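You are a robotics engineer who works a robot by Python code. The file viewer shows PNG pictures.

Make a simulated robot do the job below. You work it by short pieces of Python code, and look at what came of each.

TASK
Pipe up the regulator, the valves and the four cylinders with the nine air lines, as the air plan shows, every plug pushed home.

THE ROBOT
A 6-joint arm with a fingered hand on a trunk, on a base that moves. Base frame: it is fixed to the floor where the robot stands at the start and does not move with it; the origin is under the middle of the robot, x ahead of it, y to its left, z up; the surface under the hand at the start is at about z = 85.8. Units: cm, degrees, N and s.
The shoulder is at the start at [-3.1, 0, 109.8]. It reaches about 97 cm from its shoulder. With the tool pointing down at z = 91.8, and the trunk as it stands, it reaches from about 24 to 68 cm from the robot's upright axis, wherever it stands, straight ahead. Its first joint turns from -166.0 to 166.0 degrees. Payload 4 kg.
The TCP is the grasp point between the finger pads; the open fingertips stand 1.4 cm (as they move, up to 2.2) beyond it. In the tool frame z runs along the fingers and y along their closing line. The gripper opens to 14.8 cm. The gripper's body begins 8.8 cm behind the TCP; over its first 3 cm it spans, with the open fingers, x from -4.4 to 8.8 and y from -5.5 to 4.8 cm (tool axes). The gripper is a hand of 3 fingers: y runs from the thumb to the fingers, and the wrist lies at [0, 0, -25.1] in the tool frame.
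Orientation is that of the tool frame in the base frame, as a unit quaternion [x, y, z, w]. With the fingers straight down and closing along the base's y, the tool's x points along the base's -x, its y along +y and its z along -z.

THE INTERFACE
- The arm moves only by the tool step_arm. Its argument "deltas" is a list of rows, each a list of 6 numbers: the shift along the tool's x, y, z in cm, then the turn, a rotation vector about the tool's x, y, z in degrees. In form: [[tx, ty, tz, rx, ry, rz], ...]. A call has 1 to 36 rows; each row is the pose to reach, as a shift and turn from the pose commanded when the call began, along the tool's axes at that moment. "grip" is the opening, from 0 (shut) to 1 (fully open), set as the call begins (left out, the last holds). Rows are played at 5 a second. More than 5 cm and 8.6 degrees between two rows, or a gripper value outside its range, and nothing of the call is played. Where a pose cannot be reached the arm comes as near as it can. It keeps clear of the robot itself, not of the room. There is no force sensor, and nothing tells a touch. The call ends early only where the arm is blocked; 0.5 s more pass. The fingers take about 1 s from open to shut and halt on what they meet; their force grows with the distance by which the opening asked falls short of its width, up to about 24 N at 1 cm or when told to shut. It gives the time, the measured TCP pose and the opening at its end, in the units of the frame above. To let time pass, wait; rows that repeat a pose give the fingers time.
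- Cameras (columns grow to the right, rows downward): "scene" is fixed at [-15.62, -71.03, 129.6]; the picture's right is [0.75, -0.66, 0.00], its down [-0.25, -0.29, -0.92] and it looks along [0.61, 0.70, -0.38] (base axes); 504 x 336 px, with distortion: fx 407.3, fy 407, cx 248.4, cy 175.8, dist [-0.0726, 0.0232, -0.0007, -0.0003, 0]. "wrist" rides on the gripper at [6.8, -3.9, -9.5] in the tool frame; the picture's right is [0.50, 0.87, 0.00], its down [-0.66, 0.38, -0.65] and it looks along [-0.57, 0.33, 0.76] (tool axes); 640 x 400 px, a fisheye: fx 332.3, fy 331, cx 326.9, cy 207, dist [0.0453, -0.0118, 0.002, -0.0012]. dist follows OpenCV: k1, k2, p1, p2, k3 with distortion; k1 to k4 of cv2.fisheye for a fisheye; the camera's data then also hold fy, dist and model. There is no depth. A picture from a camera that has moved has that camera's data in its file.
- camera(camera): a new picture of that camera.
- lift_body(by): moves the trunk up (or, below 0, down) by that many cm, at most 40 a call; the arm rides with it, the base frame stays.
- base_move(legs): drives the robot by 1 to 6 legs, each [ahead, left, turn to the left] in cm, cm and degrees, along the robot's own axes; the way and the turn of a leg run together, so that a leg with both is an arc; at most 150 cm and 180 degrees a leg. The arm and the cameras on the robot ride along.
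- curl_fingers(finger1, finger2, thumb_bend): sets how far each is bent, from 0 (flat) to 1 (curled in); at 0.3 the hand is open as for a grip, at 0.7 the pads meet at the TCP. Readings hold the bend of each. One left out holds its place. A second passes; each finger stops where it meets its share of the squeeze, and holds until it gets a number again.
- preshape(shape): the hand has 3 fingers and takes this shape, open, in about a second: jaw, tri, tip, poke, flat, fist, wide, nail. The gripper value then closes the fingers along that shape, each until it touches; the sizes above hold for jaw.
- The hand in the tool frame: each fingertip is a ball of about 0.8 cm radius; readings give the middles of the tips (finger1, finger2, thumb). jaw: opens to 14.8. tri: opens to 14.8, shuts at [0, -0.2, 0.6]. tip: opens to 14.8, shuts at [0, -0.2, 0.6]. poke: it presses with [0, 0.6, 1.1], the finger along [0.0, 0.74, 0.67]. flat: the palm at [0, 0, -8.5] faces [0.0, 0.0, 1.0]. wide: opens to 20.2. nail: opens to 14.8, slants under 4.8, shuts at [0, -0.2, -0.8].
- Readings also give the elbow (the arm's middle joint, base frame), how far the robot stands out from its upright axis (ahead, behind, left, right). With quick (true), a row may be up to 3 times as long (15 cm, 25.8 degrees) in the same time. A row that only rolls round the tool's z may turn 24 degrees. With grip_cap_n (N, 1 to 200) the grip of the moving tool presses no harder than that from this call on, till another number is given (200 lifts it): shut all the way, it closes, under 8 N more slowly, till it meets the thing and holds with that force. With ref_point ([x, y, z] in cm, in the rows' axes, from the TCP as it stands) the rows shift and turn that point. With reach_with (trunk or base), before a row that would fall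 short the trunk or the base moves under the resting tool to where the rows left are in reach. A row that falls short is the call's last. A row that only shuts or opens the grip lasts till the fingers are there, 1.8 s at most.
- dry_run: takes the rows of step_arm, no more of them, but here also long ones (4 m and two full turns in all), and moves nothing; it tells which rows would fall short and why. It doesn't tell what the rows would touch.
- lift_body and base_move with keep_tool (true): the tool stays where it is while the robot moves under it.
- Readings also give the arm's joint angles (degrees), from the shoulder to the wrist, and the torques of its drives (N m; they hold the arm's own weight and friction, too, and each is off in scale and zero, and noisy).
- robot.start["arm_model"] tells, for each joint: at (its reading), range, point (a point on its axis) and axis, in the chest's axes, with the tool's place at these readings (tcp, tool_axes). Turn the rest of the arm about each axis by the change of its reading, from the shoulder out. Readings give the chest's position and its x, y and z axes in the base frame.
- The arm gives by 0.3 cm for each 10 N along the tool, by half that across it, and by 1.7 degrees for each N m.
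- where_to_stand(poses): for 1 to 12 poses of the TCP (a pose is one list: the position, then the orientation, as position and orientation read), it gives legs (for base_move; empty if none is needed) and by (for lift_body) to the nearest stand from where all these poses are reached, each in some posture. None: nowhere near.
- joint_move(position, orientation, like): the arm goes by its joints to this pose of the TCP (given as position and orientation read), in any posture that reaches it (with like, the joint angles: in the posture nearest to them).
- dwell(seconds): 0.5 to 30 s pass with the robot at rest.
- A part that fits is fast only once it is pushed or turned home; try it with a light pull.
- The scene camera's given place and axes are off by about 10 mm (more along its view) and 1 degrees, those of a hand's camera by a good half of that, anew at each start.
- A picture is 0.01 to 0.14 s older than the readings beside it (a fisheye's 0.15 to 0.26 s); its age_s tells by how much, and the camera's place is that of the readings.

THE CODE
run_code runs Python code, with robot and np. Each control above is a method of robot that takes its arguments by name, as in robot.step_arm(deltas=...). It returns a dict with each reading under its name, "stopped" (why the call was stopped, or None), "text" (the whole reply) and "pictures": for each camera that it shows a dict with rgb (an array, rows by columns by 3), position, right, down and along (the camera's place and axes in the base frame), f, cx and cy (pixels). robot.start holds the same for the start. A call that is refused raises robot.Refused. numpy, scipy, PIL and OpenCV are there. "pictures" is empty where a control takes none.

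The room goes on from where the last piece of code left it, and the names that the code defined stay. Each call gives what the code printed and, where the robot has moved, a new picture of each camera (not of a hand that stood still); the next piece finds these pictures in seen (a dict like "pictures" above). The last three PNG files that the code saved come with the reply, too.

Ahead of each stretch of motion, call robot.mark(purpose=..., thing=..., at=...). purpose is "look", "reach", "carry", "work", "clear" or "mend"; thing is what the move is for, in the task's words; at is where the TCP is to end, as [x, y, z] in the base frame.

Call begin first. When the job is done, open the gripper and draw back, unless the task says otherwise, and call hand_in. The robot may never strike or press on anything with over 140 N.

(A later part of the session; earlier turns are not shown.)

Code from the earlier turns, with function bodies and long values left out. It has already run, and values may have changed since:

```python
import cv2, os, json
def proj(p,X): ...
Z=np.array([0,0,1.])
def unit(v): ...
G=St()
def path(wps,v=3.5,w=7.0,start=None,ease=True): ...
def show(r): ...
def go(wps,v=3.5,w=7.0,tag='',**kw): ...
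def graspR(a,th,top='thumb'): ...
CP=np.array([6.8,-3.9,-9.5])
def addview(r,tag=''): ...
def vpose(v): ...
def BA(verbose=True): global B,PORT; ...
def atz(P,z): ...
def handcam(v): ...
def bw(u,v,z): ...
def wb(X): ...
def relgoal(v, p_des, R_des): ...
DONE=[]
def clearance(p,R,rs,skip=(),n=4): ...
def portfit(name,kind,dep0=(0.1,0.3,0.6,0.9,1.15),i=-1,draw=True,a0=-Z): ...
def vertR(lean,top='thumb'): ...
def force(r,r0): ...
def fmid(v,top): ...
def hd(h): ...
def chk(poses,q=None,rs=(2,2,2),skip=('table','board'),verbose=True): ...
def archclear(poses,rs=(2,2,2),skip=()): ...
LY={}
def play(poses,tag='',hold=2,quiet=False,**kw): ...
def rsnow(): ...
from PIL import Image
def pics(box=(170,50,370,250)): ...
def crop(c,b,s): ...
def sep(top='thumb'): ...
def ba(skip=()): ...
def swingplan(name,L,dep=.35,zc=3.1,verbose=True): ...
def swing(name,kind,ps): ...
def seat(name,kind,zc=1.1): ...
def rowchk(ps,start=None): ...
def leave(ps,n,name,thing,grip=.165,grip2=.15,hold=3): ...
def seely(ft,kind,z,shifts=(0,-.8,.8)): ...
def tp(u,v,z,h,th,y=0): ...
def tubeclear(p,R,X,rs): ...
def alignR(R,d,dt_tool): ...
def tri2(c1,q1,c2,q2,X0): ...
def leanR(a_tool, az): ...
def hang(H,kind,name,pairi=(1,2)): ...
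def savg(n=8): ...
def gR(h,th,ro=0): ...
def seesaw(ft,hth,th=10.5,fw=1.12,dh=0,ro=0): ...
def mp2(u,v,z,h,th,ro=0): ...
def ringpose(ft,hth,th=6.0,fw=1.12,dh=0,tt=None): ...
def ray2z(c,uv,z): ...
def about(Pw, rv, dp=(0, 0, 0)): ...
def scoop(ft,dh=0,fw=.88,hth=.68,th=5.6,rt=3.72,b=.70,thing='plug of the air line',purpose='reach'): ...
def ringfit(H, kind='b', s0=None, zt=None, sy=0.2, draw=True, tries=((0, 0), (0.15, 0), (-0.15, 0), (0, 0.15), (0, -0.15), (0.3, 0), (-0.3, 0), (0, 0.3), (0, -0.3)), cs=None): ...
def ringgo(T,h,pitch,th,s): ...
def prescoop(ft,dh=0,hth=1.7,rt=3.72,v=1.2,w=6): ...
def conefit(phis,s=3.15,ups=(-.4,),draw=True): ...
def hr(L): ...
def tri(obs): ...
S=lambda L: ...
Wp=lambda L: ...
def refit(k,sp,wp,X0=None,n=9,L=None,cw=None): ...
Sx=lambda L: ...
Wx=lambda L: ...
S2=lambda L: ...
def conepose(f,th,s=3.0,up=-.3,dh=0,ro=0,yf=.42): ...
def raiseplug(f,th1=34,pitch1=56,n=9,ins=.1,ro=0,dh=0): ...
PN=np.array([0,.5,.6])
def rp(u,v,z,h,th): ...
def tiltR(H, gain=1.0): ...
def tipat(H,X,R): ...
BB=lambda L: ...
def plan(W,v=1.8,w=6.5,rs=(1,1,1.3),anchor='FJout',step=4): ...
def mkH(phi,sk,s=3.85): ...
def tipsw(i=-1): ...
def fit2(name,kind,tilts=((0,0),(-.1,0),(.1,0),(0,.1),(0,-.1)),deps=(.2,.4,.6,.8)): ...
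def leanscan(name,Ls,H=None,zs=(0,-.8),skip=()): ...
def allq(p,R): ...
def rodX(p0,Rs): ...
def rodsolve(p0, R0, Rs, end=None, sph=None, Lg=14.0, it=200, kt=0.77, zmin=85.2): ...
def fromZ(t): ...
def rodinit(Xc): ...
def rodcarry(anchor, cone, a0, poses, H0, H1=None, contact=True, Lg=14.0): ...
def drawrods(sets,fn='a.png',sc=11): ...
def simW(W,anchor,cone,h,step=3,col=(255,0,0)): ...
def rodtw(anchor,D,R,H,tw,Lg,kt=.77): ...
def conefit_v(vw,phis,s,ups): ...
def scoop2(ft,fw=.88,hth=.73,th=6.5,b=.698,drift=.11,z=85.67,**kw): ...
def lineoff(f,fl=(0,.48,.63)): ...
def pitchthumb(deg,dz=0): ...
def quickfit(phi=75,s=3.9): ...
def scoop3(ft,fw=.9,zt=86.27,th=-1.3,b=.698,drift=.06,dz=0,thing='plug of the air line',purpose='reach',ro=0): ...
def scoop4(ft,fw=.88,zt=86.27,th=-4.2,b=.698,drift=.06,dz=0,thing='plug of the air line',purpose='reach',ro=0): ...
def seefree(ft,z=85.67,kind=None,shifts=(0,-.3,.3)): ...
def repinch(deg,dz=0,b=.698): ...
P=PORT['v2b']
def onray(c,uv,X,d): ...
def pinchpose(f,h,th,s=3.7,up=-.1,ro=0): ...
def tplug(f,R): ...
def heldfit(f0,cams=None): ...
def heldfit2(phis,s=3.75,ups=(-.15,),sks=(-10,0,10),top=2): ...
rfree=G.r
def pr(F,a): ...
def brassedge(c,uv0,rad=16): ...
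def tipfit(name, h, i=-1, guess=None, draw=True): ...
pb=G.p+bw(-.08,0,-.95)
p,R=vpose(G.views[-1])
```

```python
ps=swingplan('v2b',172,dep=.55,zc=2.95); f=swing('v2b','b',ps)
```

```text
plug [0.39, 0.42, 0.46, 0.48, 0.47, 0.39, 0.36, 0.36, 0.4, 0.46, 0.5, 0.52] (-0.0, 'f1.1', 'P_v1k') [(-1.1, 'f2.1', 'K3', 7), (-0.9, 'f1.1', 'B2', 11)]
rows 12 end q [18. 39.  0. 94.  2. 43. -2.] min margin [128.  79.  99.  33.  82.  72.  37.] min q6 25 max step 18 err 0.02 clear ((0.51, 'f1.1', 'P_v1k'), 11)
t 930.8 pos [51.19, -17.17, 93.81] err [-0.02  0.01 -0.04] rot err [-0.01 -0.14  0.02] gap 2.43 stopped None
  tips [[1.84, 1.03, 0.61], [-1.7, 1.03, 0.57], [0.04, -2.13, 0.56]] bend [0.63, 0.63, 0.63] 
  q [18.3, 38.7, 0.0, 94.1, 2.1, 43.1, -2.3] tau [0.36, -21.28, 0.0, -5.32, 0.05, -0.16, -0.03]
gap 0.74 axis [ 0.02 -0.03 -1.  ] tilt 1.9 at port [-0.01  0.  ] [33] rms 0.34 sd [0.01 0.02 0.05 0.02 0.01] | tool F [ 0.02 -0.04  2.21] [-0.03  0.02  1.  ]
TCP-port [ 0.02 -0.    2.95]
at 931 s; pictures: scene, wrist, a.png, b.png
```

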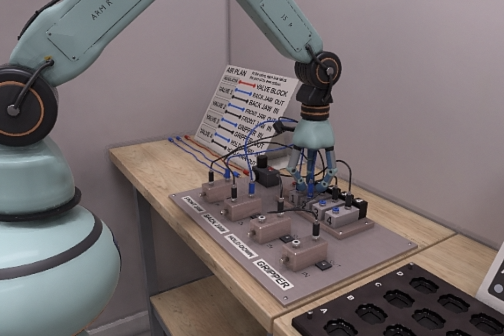

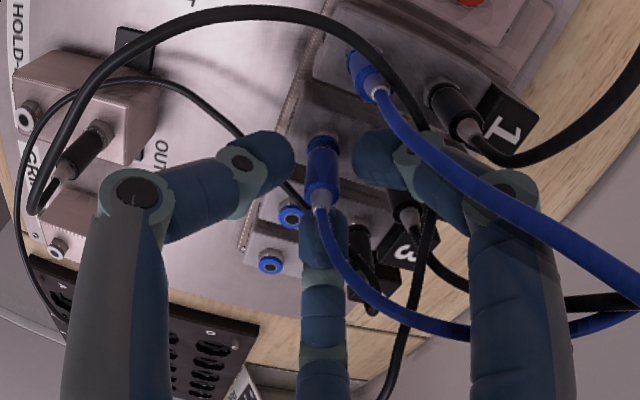

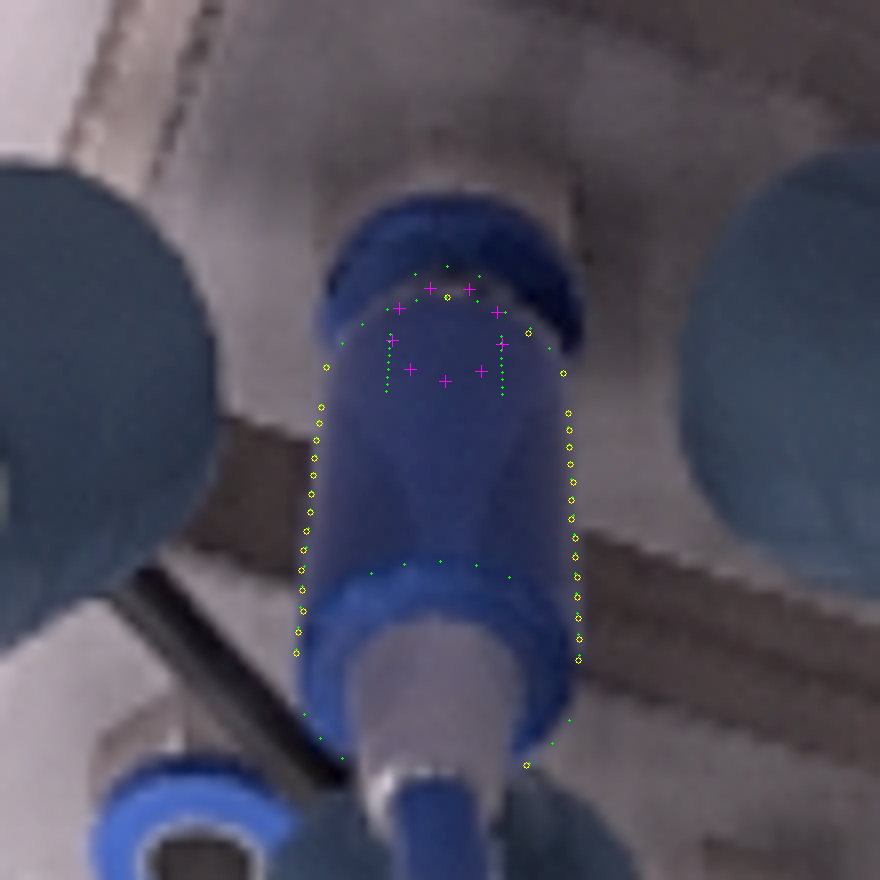

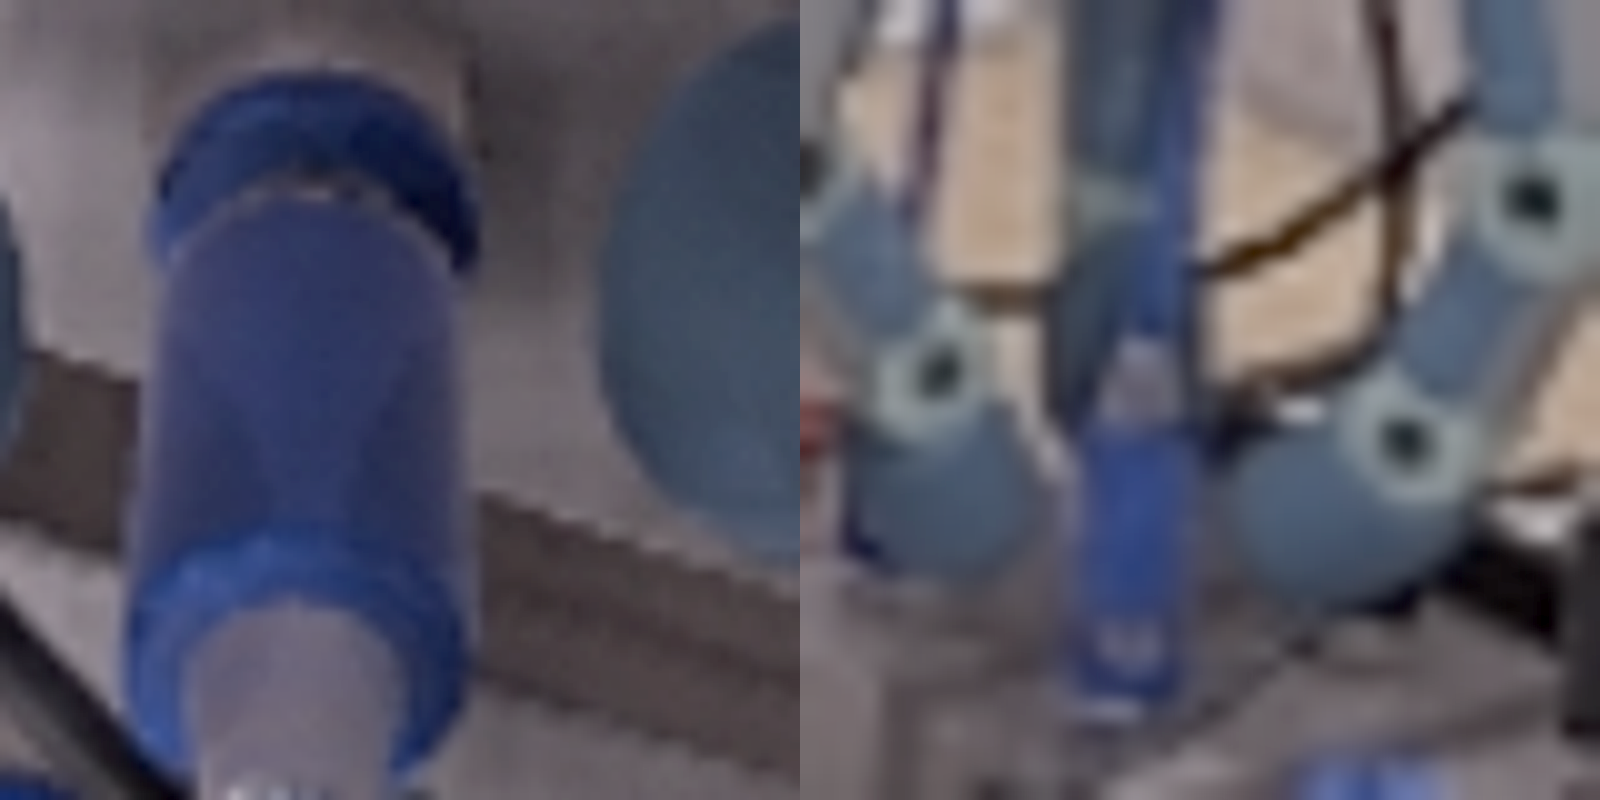

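```python
seat('v2b','b')
```

```text
t 934.4 pos [51.14, -16.9, 93.02] err [0.17 0.13 1.02] rot err [-0.15 -0.52  0.18] gap 0.61 stopped None
  tips [[0.88, 0.55, 0.59], [-0.98, 0.72, 0.62], [0.01, -1.01, 0.51]] bend [0.69, 0.68, 0.68] 
  q [18.2, 39.4, 0.0, 94.5, 2.0, 41.5, -2.1] tau [-0.33, -5.97, 0.12, 2.54, 0.14, 0.7, 0.03]
  cmd 1.10 TCP over port 2.12 force [ 2.85 -1.07 25.92]
  cmd 2.74 TCP over port 2.38 force [ 2.85 -1.49 -8.66]
at 936 s; pictures: scene, wrist, a.png, b.png
```

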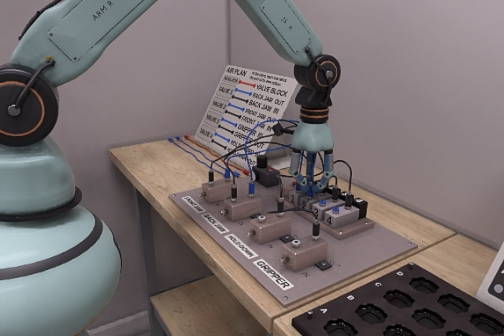

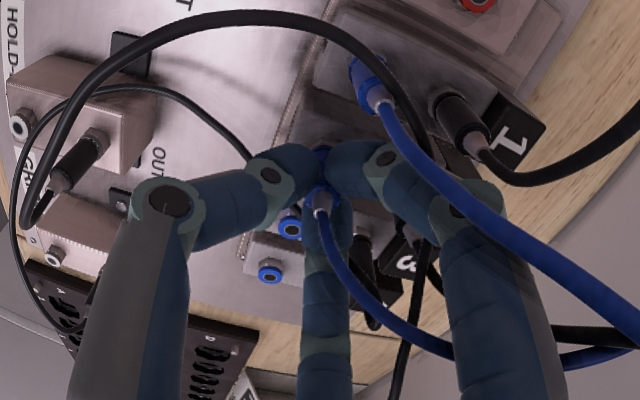

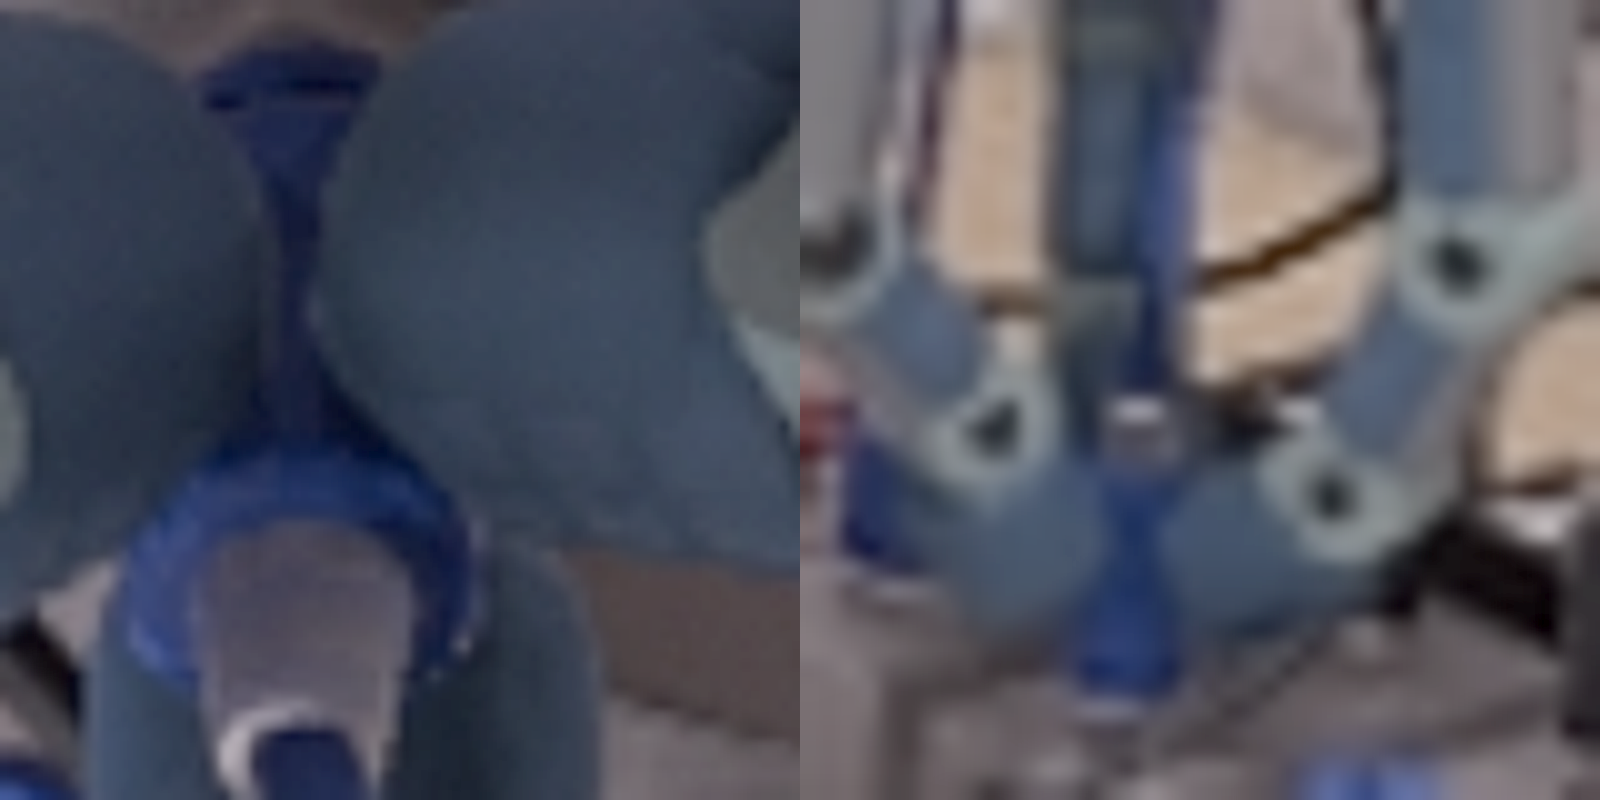

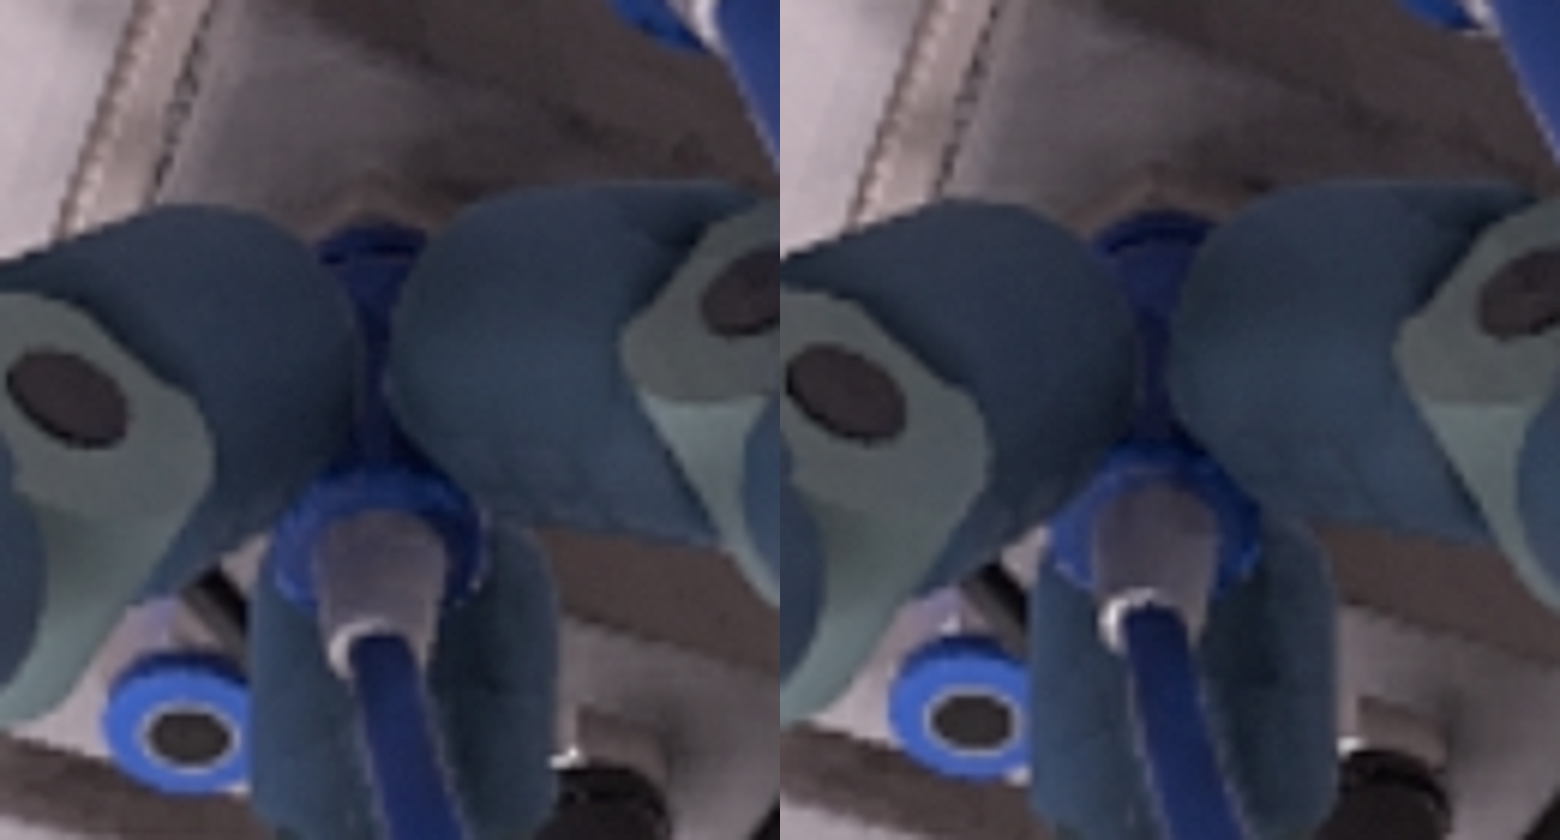

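```python
if 'v2b' not in DONE: DONE.append('v2b')
D0=list(DONE); print(DONE,len(DONE)); print({k:np.round(wb(v['F']),2) if isinstance(v,dict) else v for k,v in LY.items()} if isinstance(LY,dict) else LY)
ft=dict(F=bw(48.67,21.33,85.66),a=hd(-90)); hov=ringpose(ft,3.0,th=-2,fw=.9,tt=[0,-4.3,.58]); print(wb(hov[0]))
st=(G.p-Z*.25,G.R)
W=[(atz(G.p,102),G.R),(atz(G.p,112)+bw(-1,1,0),G.R),(bw(49,10,115),graspR(hd(225),0)),(bw(48.7,24,104),graspR(hd(266),-2)),hov]
ps=[st]*2+path(W,v=3.2,w=7.5,start=st); rowchk(ps); chk(ps,rs=(2,2,2),skip=('table','board','c_v2b','P_v2b')); print(archclear(ps[7:])[:3]); print(clearance(*ringpose(ft,.6,th=-2,fw=.9,tt=[0,-4.3,.58]),(1.6,1.6,4.3),skip=('table',),n=3))
leanscan('GRin',range(225,305,15)); leanscan('HDin',range(210,305,15))
```

```text
['BJin', 'v1k', 'GRout', 'v3k', 'v4k', 'HDout', 'FJin', 'v2k', 'BJout', 'v1b', 'FJout', 'v2b'] 12
{'K2': array([39.42, 21.35, 85.66]), 'B_a': array([42.5 , 21.36, 85.68]), 'B_b': array([45.55, 21.36, 85.72]), 'B_c': array([48.67, 21.37, 85.7 ]), 'B_d': array([51.76, 21.37, 85.69]), 'R': array([55.03, 20.92, 85.69])}
[48.67 24.71 89.39]
max row 3.1 cm 7.4 deg
rows 27 end q [-16.  44.   0.  93.   1.  38. -65.] min margin [146.  74.  99.  52. 162.  48. 107.] min q6 38 max step 6 err 0.02 clear ((0.5, 'f1.1', 'P_v1k'), 0)
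[(6.7, 'f1.2', 'B1', 0), (7.1, 'th.0', 'B2', 18), (8.5, 'cam', 'K1', 19)]
[(0.39, 'th.2', 'board'), (3.46, 'th.0', 'gauge'), (3.97, 'f2.1', 'sign')]
225 [  64.   36.    0.  117.   63.   56. -152.] [(2.37, 'th.2', 'GR'), (2.66, 'f2.2', 'P_GRout')] [(2.3, 'f2.2', 'K3'), (10.7, 'f1.2', 'K4'), (19.7, 'f1.1', 'K1')]
240 [  62.   40.    0.  108.   51.   64. -151.] [(2.24, 'f2.2', 'P_GRout'), (2.38, 'th.2', 'GR')] [(1.8, 'f2.2', 'K3'), (11.1, 'f1.2', 'K4'), (20.3, 'f1.1', 'K1')]
255 [  60.   44.    0.   98.   41.   72. -152.] [(1.9, 'f2.1', 'P_GRout'), (2.43, 'th.2', 'GR')] [(1.3, 'f2.1', 'K3'), (11.1, 'f2.2', 'K4'), (19.9, 'f2.1', 'B2')]
270 [  56.   48.    0.   90.   33.   79. -155.] [(1.72, 'f2.1', 'P_GRout'), (2.45, 'th.2', 'GR')] [(0.7, 'f2.1', 'K3'), (10.7, 'f2.2', 'K4'), (19.3, 'f2.1', 'B2')]
285 [  52.   51.    0.   82.   25.   86. -160.] [(1.72, 'f2.1', 'P_GRout'), (2.44, 'th.2', 'GR')] [(0.2, 'f2.1', 'K3'), (10.1, 'f2.1', 'K4'), (18.8, 'f2.1', 'B2')]
300 [  48.   54.    0.   75.   17.   91. -166.] [(1.89, 'f2.1', 'P_GRout'), (2.39, 'th.2', 'GR')] [(-0.1, 'f2.1', 'K3'), (9.5, 'f2.1', 'K4'), (18.3, 'f2.1', 'B2')]
210 [  52.   27.    0.  142.  100.   46. -168.] [(2.45, 'th.2', 'HD'), (3.03, 'f2.2', 'P_HDout')] [(0.9, 'th.2', 'K3'), (3.2, 'f2.2', 'K4'), (8.2, 'f1.1', 'K1')]
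225 [  53.   30.    0.  134.   79.   50. -161.] [(2.37, 'th.2', 'HD'), (2.66, 'f2.2', 'P_HDout')] [(0.6, 'th.2', 'K3'), (2.8, 'f2.2', 'K4'), (8.7, 'f1.1', 'K1')]
240 [  52.   33.    0.  125.   63.   55. -157.] [(2.24, 'f2.2', 'P_HDout'), (2.38, 'th.2', 'HD')] [(0.3, 'th.2', 'K3'), (2.2, 'f2.1', 'K4'), (9.4, 'f1.1', 'K1')]
255 [  50.   36.    0.  116.   50.   62. -156.] [(1.9, 'f2.1', 'P_HDout'), (2.43, 'th.2', 'HD')] [(-0.2, 'th.2', 'K3'), (1.7, 'f2.1', 'K4'), (9.9, 'f1.2', 'K1')]
270 [  47.   40.    0.  107.   40.   69. -157.] [(1.72, 'f2.1', 'P_HDout'), (2.45, 'th.2', 'HD')] [(-1.0, 'th.1', 'K3'), (1.3, 'f2.1', 'K4'), (10.2, 'f2.2', 'K1')]
285 [  43.   43.    0.   99.   31.   75. -159.] [(1.72, 'f2.1', 'P_HDout'), (2.44, 'th.2', 'HD')] [(-0.9, 'th.0', 'K3'), (1.0, 'f2.1', 'K4'), (9.7, 'f2.1', 'B1')]
300 [  39.   46.    0.   93.   23.   81. -163.] [(1.89, 'f2.1', 'P_HDout'), (2.39, 'th.2', 'HD')] [(-0.1, 'th.2', 'K3'), (0.8, 'f2.1', 'K4'), (9.1, 'f2.1', 'B1')]
at 936 s; pictures: none, as the robot has not moved
```

```python
leave(ps,9,'valve 2','near plug of the third blue air line',grip=.17,grip2=.15,hold=1)
r=robot.curl_fingers(finger1=.66,finger2=.66,thumb_bend=.513); G.r=r; addview(r,'hover'); print(G.views[-1]['tips'])
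ft=seely(ft,'b',85.66,shifts=(0,-.4,.4)); pics()
```

```text
t 942.0 pos [52.0, 16.44, 89.41] err [-0.1   0.15  0.02] rot err [-0.02  0.28  0.03] gap 2.13 stopped None
  tips [[1.61, 1.0, 0.61], [-1.66, 1.0, 0.64], [0.0, -1.92, 0.66]] bend [0.64, 0.64, 0.64] 
  q [-16.4, 43.8, 0.0, 93.1, 1.0, 38.4, -64.9] tau [0.0, -22.82, 0.19, -5.12, 0.06, -0.1, 0.01]
[[ 1.38  0.74  0.53]
 [-1.23  0.82  0.56]
 [-0.02 -4.37  0.55]]
lying [48.83 21.3  85.67] heading -89.9 phi 92.4 skew -0.1 | along -4.28 up 3.24 side -0.27 n [58] rms 0.40
at 943 s; pictures: scene, wrist, a.png, w.png, s.png
```

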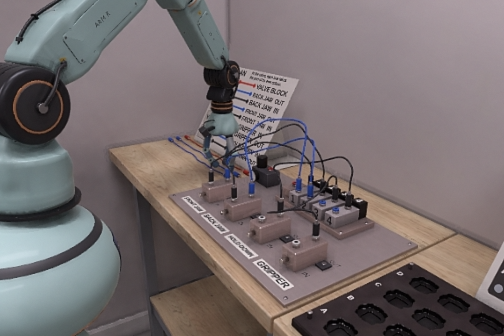

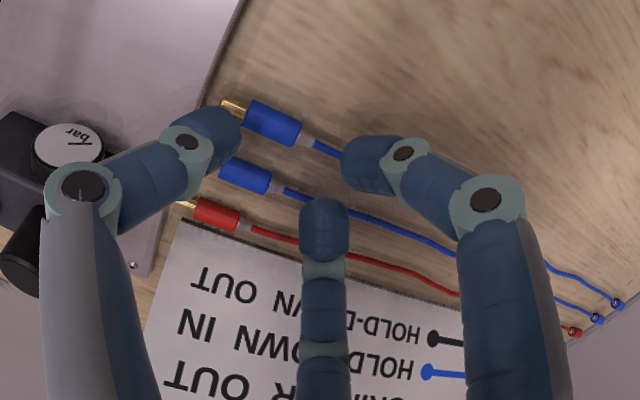

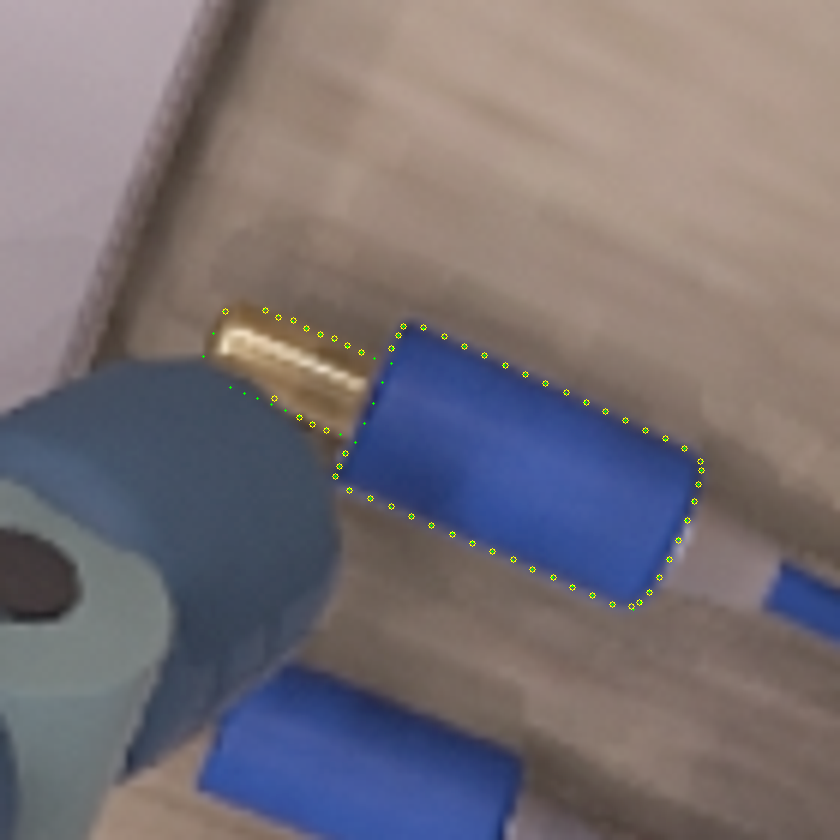

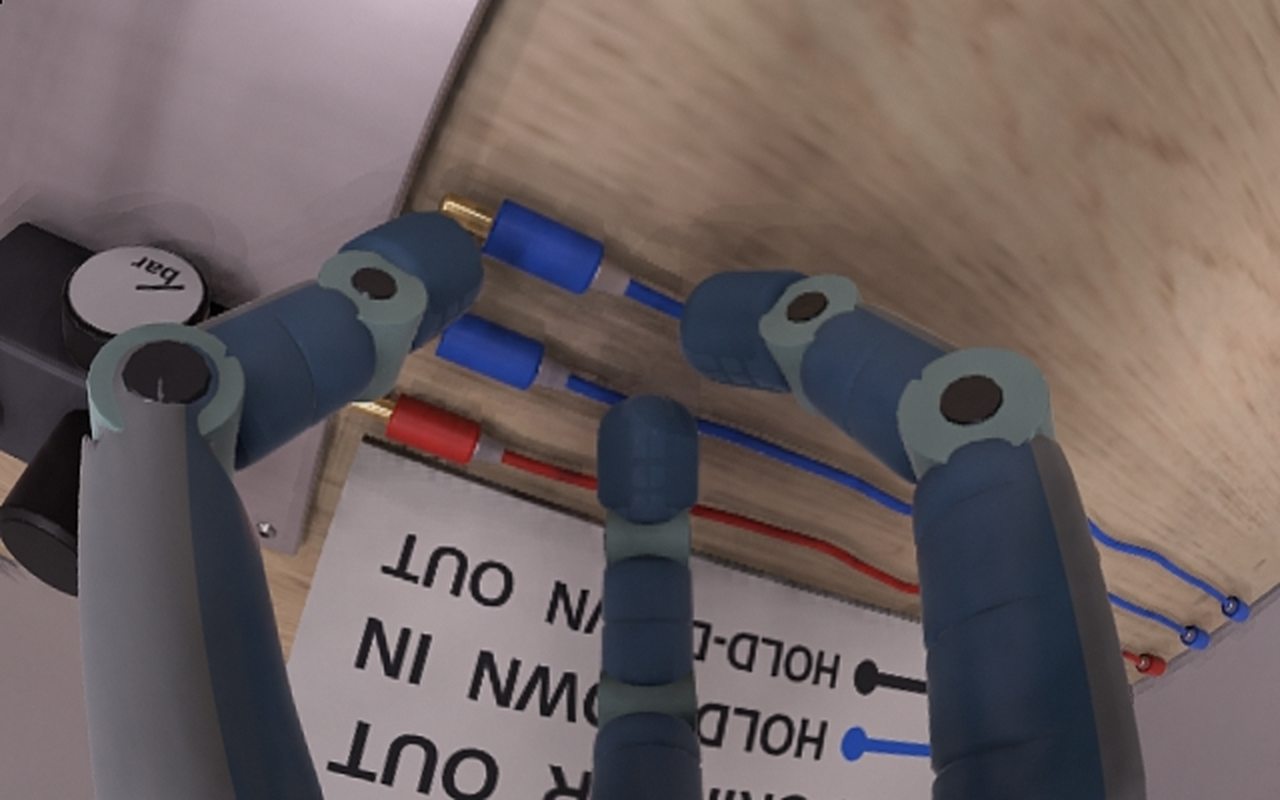

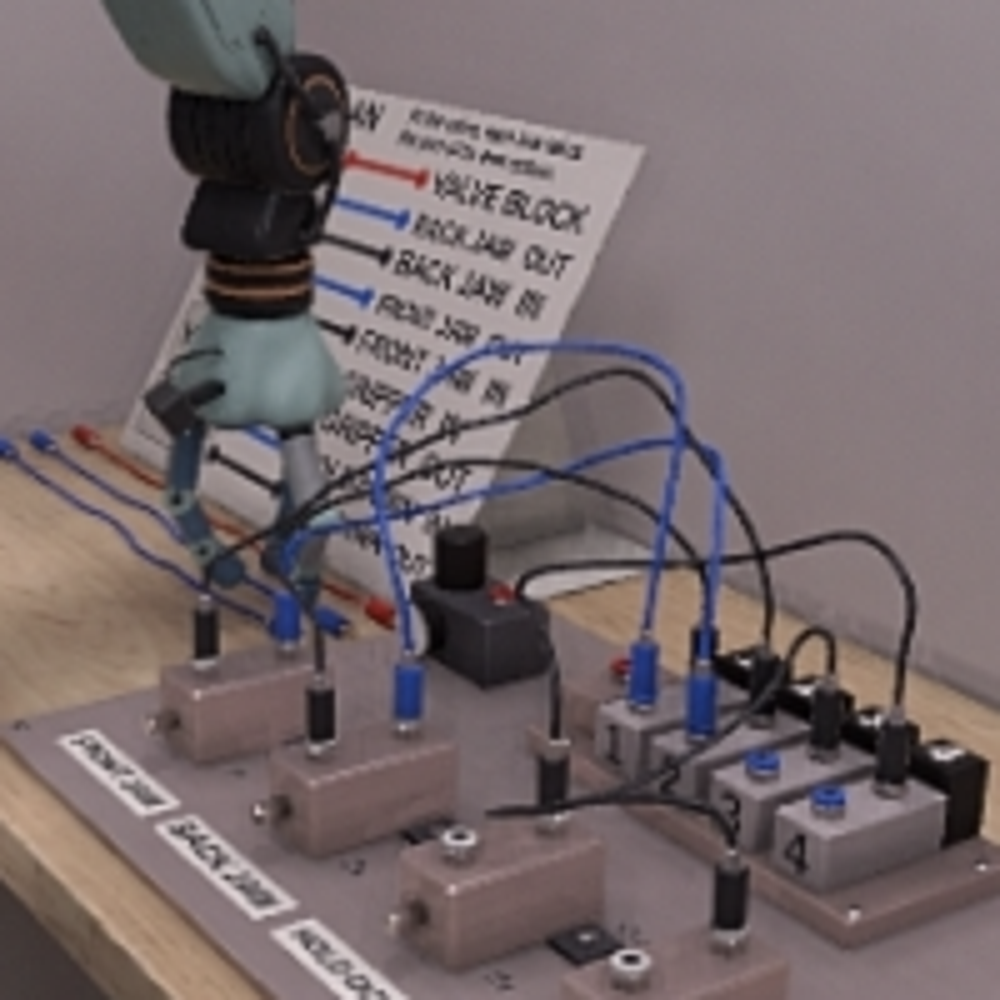

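```python
g=relgoal(G.views[-1],*ringpose(ft,1.6,th=-2,fw=.9,tt=[0,-4.2,.58])); go([g],v=1.0,w=4,tag='hover',hold=3,quiet=True); print(G.views[-1]['tips']); ft=seely(ft,'b',85.66,shifts=(0,-.3,.3)); print([np.round(wb(t),2) for t in tipsw()])
ch=handcam(G.views[-1]); im=np.ascontiguousarray(crop(ch,(170,80,410,260),5))
for t in G.views[-1]['tips']:
    u=(proj(ch,t)-[170,80]+.5)*5; rr=.8/np.linalg.norm(t-ch['position'])*332*5; cv2.circle(im,(int(u[0]),int(u[1])),int(rr),(0,255,0),1)
Image.fromarray(im).save('b.png')
```

```text
[[ 1.38  0.74  0.53]
 [-1.23  0.82  0.56]
 [-0.02 -4.37  0.55]]
lying [48.82 21.33 85.66] heading -90.0 phi 92.0 skew 0.0 | along -4.07 up 1.75 side -0.06 n [52] rms 0.41
[array([47.46, 25.36, 87.42]), array([50.07, 25.44, 87.39]), array([48.86, 20.25, 87.23])]
at 944 s; pictures: scene, wrist, a.png, b.png
```

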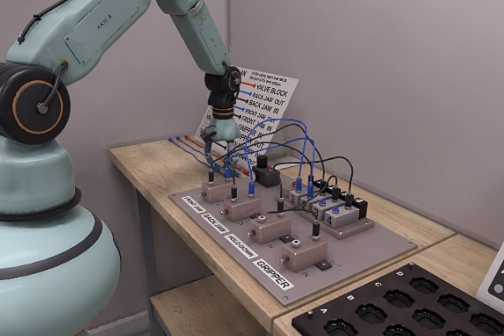

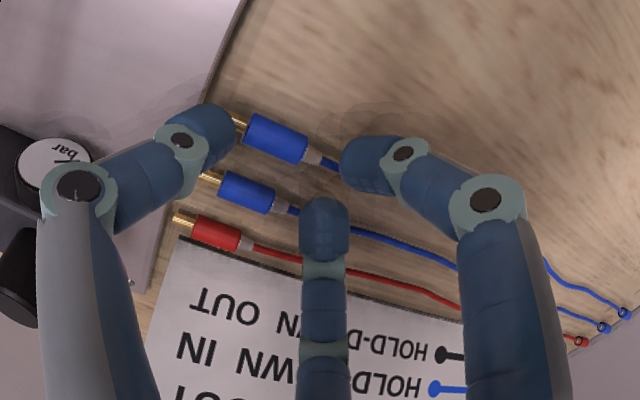

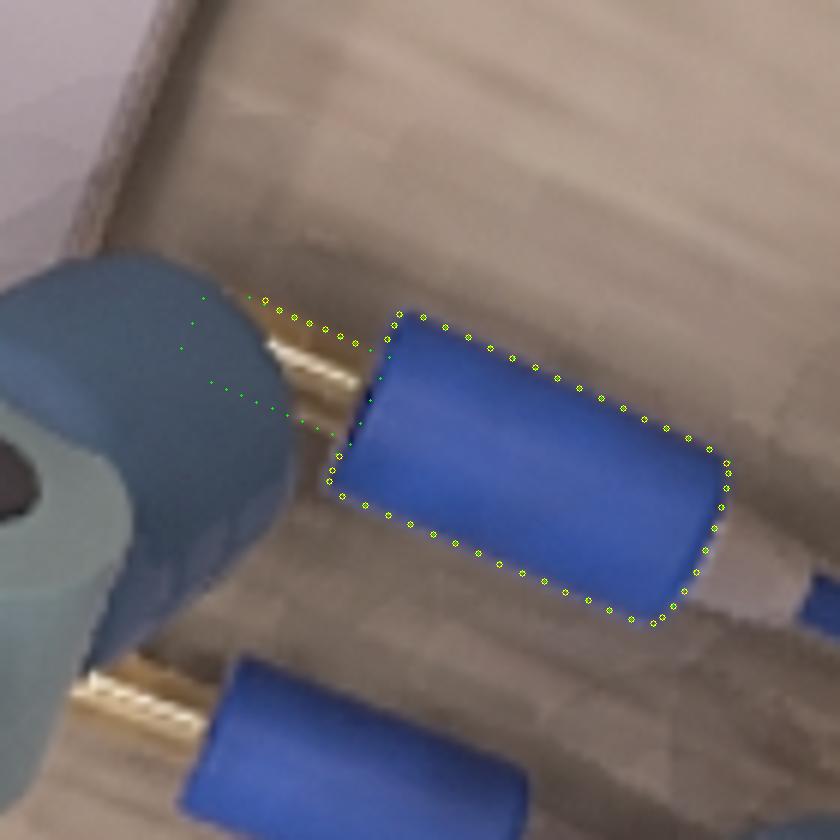

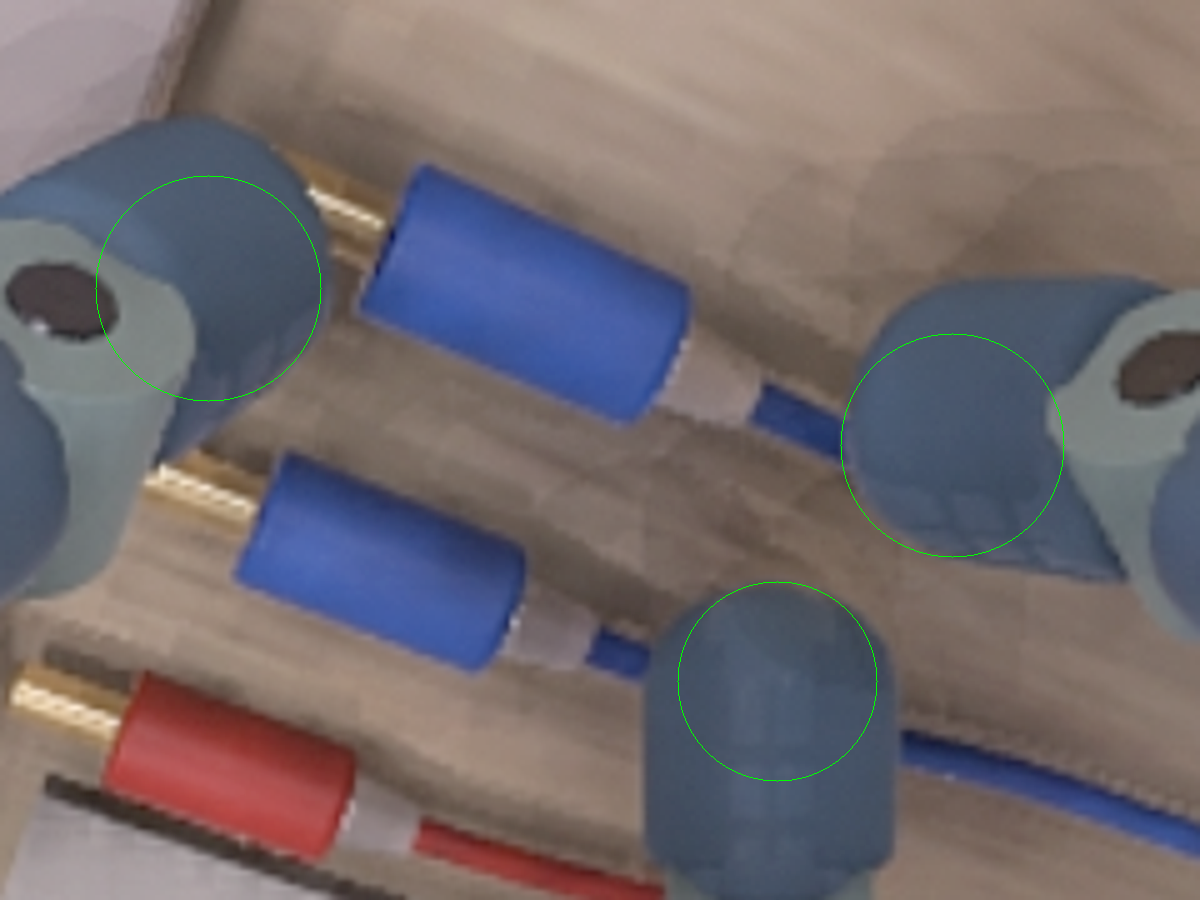

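```python
f=scoop4(ft,fw=.92,th=-1.8,b=.70,thing='near plug of the third blue air line')
```

```text
t 946.6 pos [52.14, 16.36, 86.95] err [-0.05  0.18 -0.07] rot err [ 0.02  0.21 -0.02] gap 3.37 stopped None
  tips [[0.79, 0.52, 0.75], [-0.91, 0.45, 0.72], [-0.02, -4.28, 0.3]] bend [0.69, 0.68, 0.46] 
  q [-16.3, 46.3, 0.0, 92.9, 1.0, 35.7, -65.0] tau [-0.37, -21.79, -0.1, -4.87, -0.02, -0.11, 0.0]
sep 1.7 [86.23 86.26 86.52]
phi 81.7 skew 0.5 | along -4.03 up -0.15 side 0.08 n [48] rms 0.38 axis pt [ 0.03 -0.56  0.73]
at 947 s; pictures: scene, wrist, a.png
```

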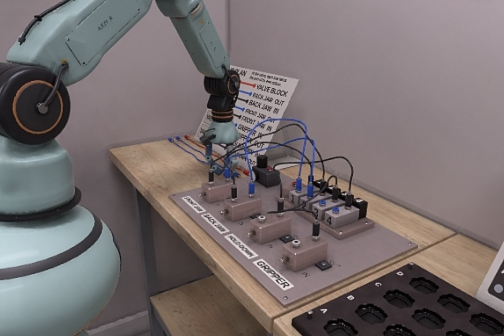

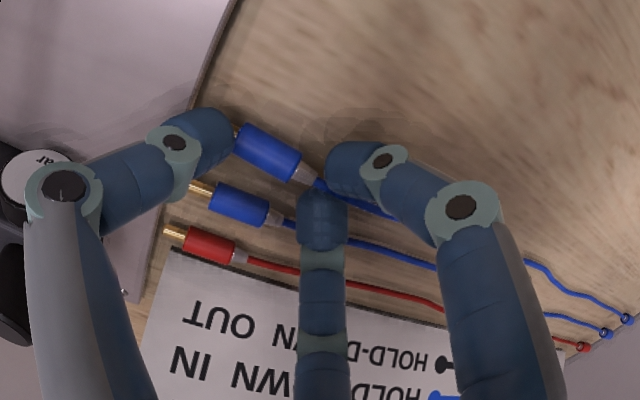

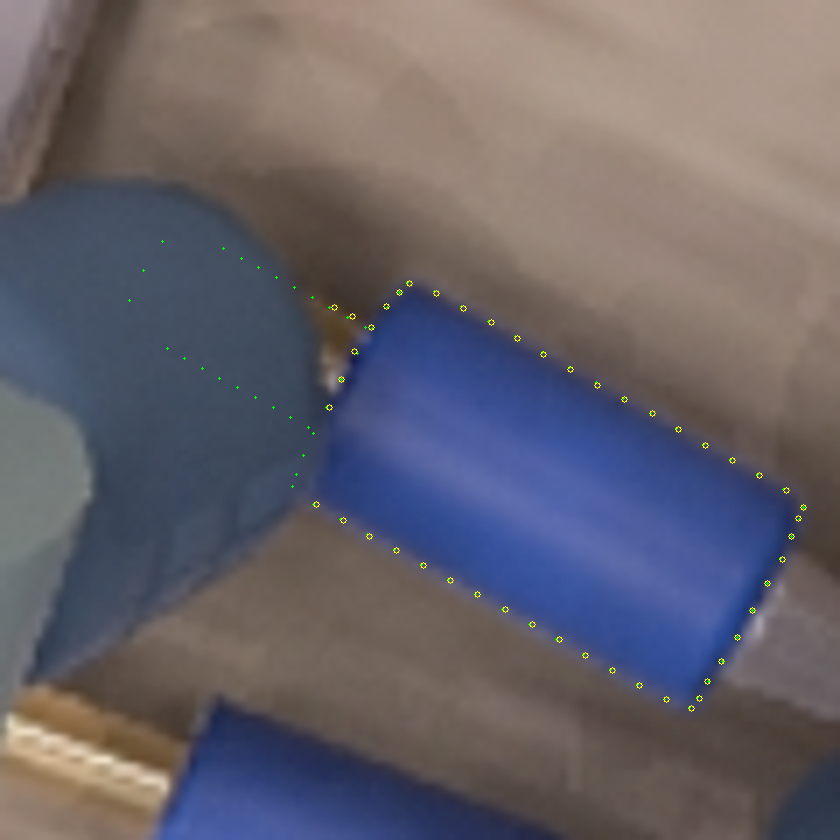

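```python
robot.mark(purpose='carry',thing='third blue air line to GRIPPER IN',at=(PORT['GRin']+Z*5.5).tolist())
go([(G.p+Z*4.5+bw(-.5,.3,0),G.R)],v=1.3,tag='lift',hold=0,quiet=True); print(sep())
r=robot.curl_fingers(thumb_bend=.635); r=robot.curl_fingers(thumb_bend=.668); G.r=r; addview(G.r,'rest'); show(G.r); print(sep()); f=heldfit2((45,55),4.0,sks=(0,),top=2)
Hc=dict(F=f['F'],a=f['a'])
def tract(ps,T0,L=36.5,z=86.0):
    T=np.array(T0,float); out=[]
    for p,R in ps:
        c=p+R.apply(PN); hz=np.sqrt(max(L*L-(c[2]-z)**2,0)); d=atz(T-c,0); n=np.linalg.norm(d)
        if n>hz: T=atz(c+d/n*hz,z)
        out.append(np.r_[wb(c),wb(T)[:2]])
    return np.array(out)
W1=[(42,23,103,262,8),(33,17,115,255,15),(30.5,3,117,265,15),(31,-12,111,268,0),(34,-22,104,268,-30),(38,-23,100,265,-46)]
ps=path(hr(W1),v=1.9,w=6); rowchk(ps); chk(ps,rs=(1,1,1.5)); print(archclear(ps,(1,1,1.5))[:2]); print(np.round(tract(ps,bw(47.5,62,86))[::3],1))
```

```text
1.71
t 950.1 pos [51.66, 16.8, 91.51] err [-0.09  0.24 -0.01] rot err [ 0.13  0.2  -0.02] gap 0.64 stopped None
  tips [[0.8, 0.43, 0.68], [-0.91, 0.45, 0.72], [0.08, -1.46, 0.57]] bend [0.69, 0.68, 0.66] 
  q [-17.0, 41.1, 0.0, 94.2, 0.9, 39.6, -64.2] tau [-0.28, -21.58, -0.27, -5.57, -0.04, -0.07, 0.05]
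1.71
phi 48.3 skew -6.5 | along -4.21 up 0.12 side 0.05 n [37] rms 0.39
phi 48.3 skew -6.6 | along -4.22 up 0.12 side 0.05 n [37] rms 0.40
max row 1.9 cm 5.7 deg
rows 44 end q [  58.   43.    0.   91.   35.   81. -152.] min margin [106.  73.  99.  20. 129.  34.  20.] min q6 40 max step 8 err 0.01 clear ((5.6, 'th.2', 'P_GRout'), 43)
[(4.2, 'f2.2', 'K3', 43), (7.7, 'th.0', 'B2', 0)]
[[ 47.9  25.3  91.9  47.5  61.4]
 [ 45.5  24.5  96.9  47.4  59.3]
 [ 42.8  23.4 101.6  47.1  56.1]
 [ 39.9  22.  106.2  46.3  51.7]
 [ 36.9  20.3 110.6  44.7  46.1]
 [ 33.7  17.8 114.4  42.1  39.1]
 [ 31.6  13.  116.1  39.3  32.2]
 [ 30.8   7.5 116.8  37.1  26.1]
 [ 30.5   1.9 117.   35.5  20.6]
 [ 30.4  -3.4 115.5  34.8  17.6]
 [ 30.6  -8.4 113.   34.5  15.9]
 [ 31.2 -13.2 110.4  34.2  13.8]
 [ 32.4 -17.8 107.7  34.   11.4]
 [ 33.9 -21.8 104.3  34.    9.8]
 [ 37.4 -23.  100.5  34.    9.8]]
at 950 s; pictures: scene, wrist, a.png
```

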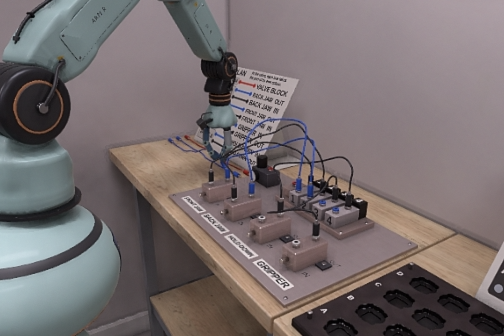

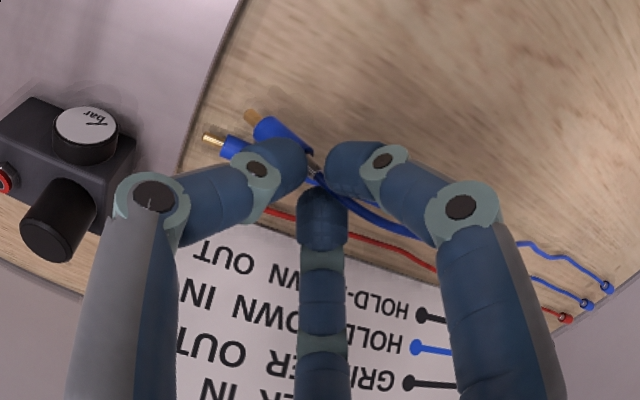

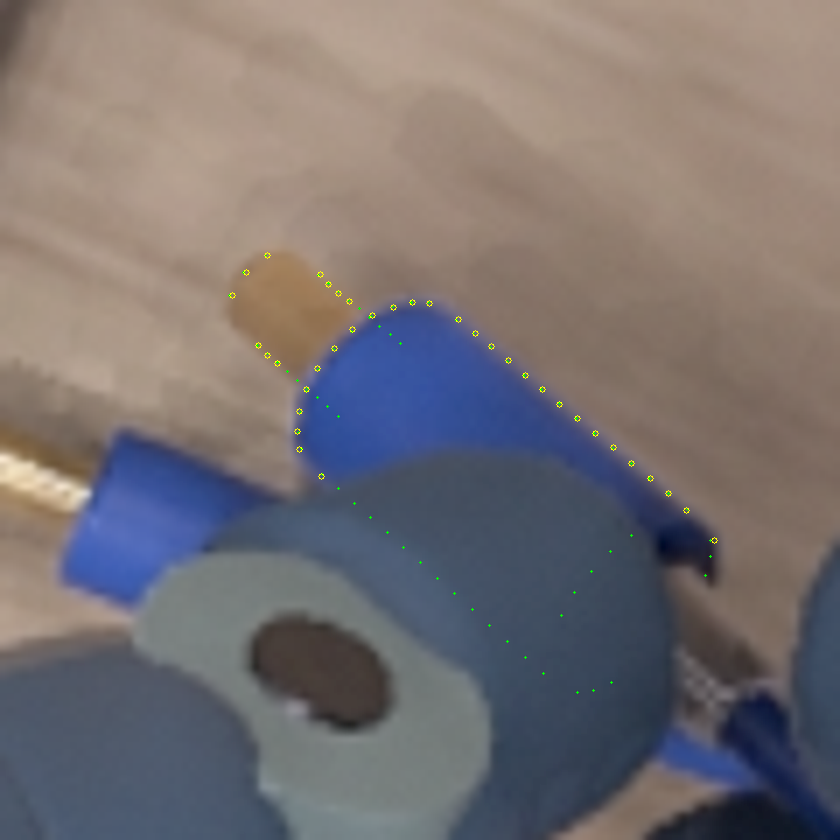

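```python
def pinchview(idx,phi=55):
    ims=[]
    for i in idx:
        vw=G.views[i]; ch=handcam(vw); mid=fmid(vw,'thumb'); im=np.ascontiguousarray(crop(ch,(300,155,360,215),10)); im=np.ascontiguousarray((255*(im/255.)**.75).astype(np.uint8)); a=mkH(phi,0)['a']; u_=unit([0,-a[2],a[1]])
        for up,col in ((-.2,(0,255,0)),(0,(255,255,0)),(.2,(255,0,0))):
            for s in (-.6,-.3,0,.3,.6):
                q=(proj(ch,mid+a*s-u_*up)-[300,155]+.5)*10; cv2.circle(im,(int(q[0]),int(q[1])),3 if s==0 else 1,col,-1)
        ims.append(im)
    Image.fromarray(np.hstack(ims)).save('a.png')
rest=[i for i,v in enumerate(G.views) if v['tag'] in('rest','tight')]; print(rest,len(G.views)); pinchview([394,[i for i in rest if G.views[i]['tag']=='tight'][-1],-1])
```

```text
[350, 394, 415, 416, 417, 434, 435, 453] 454
at 950 s; pictures: a.png
```

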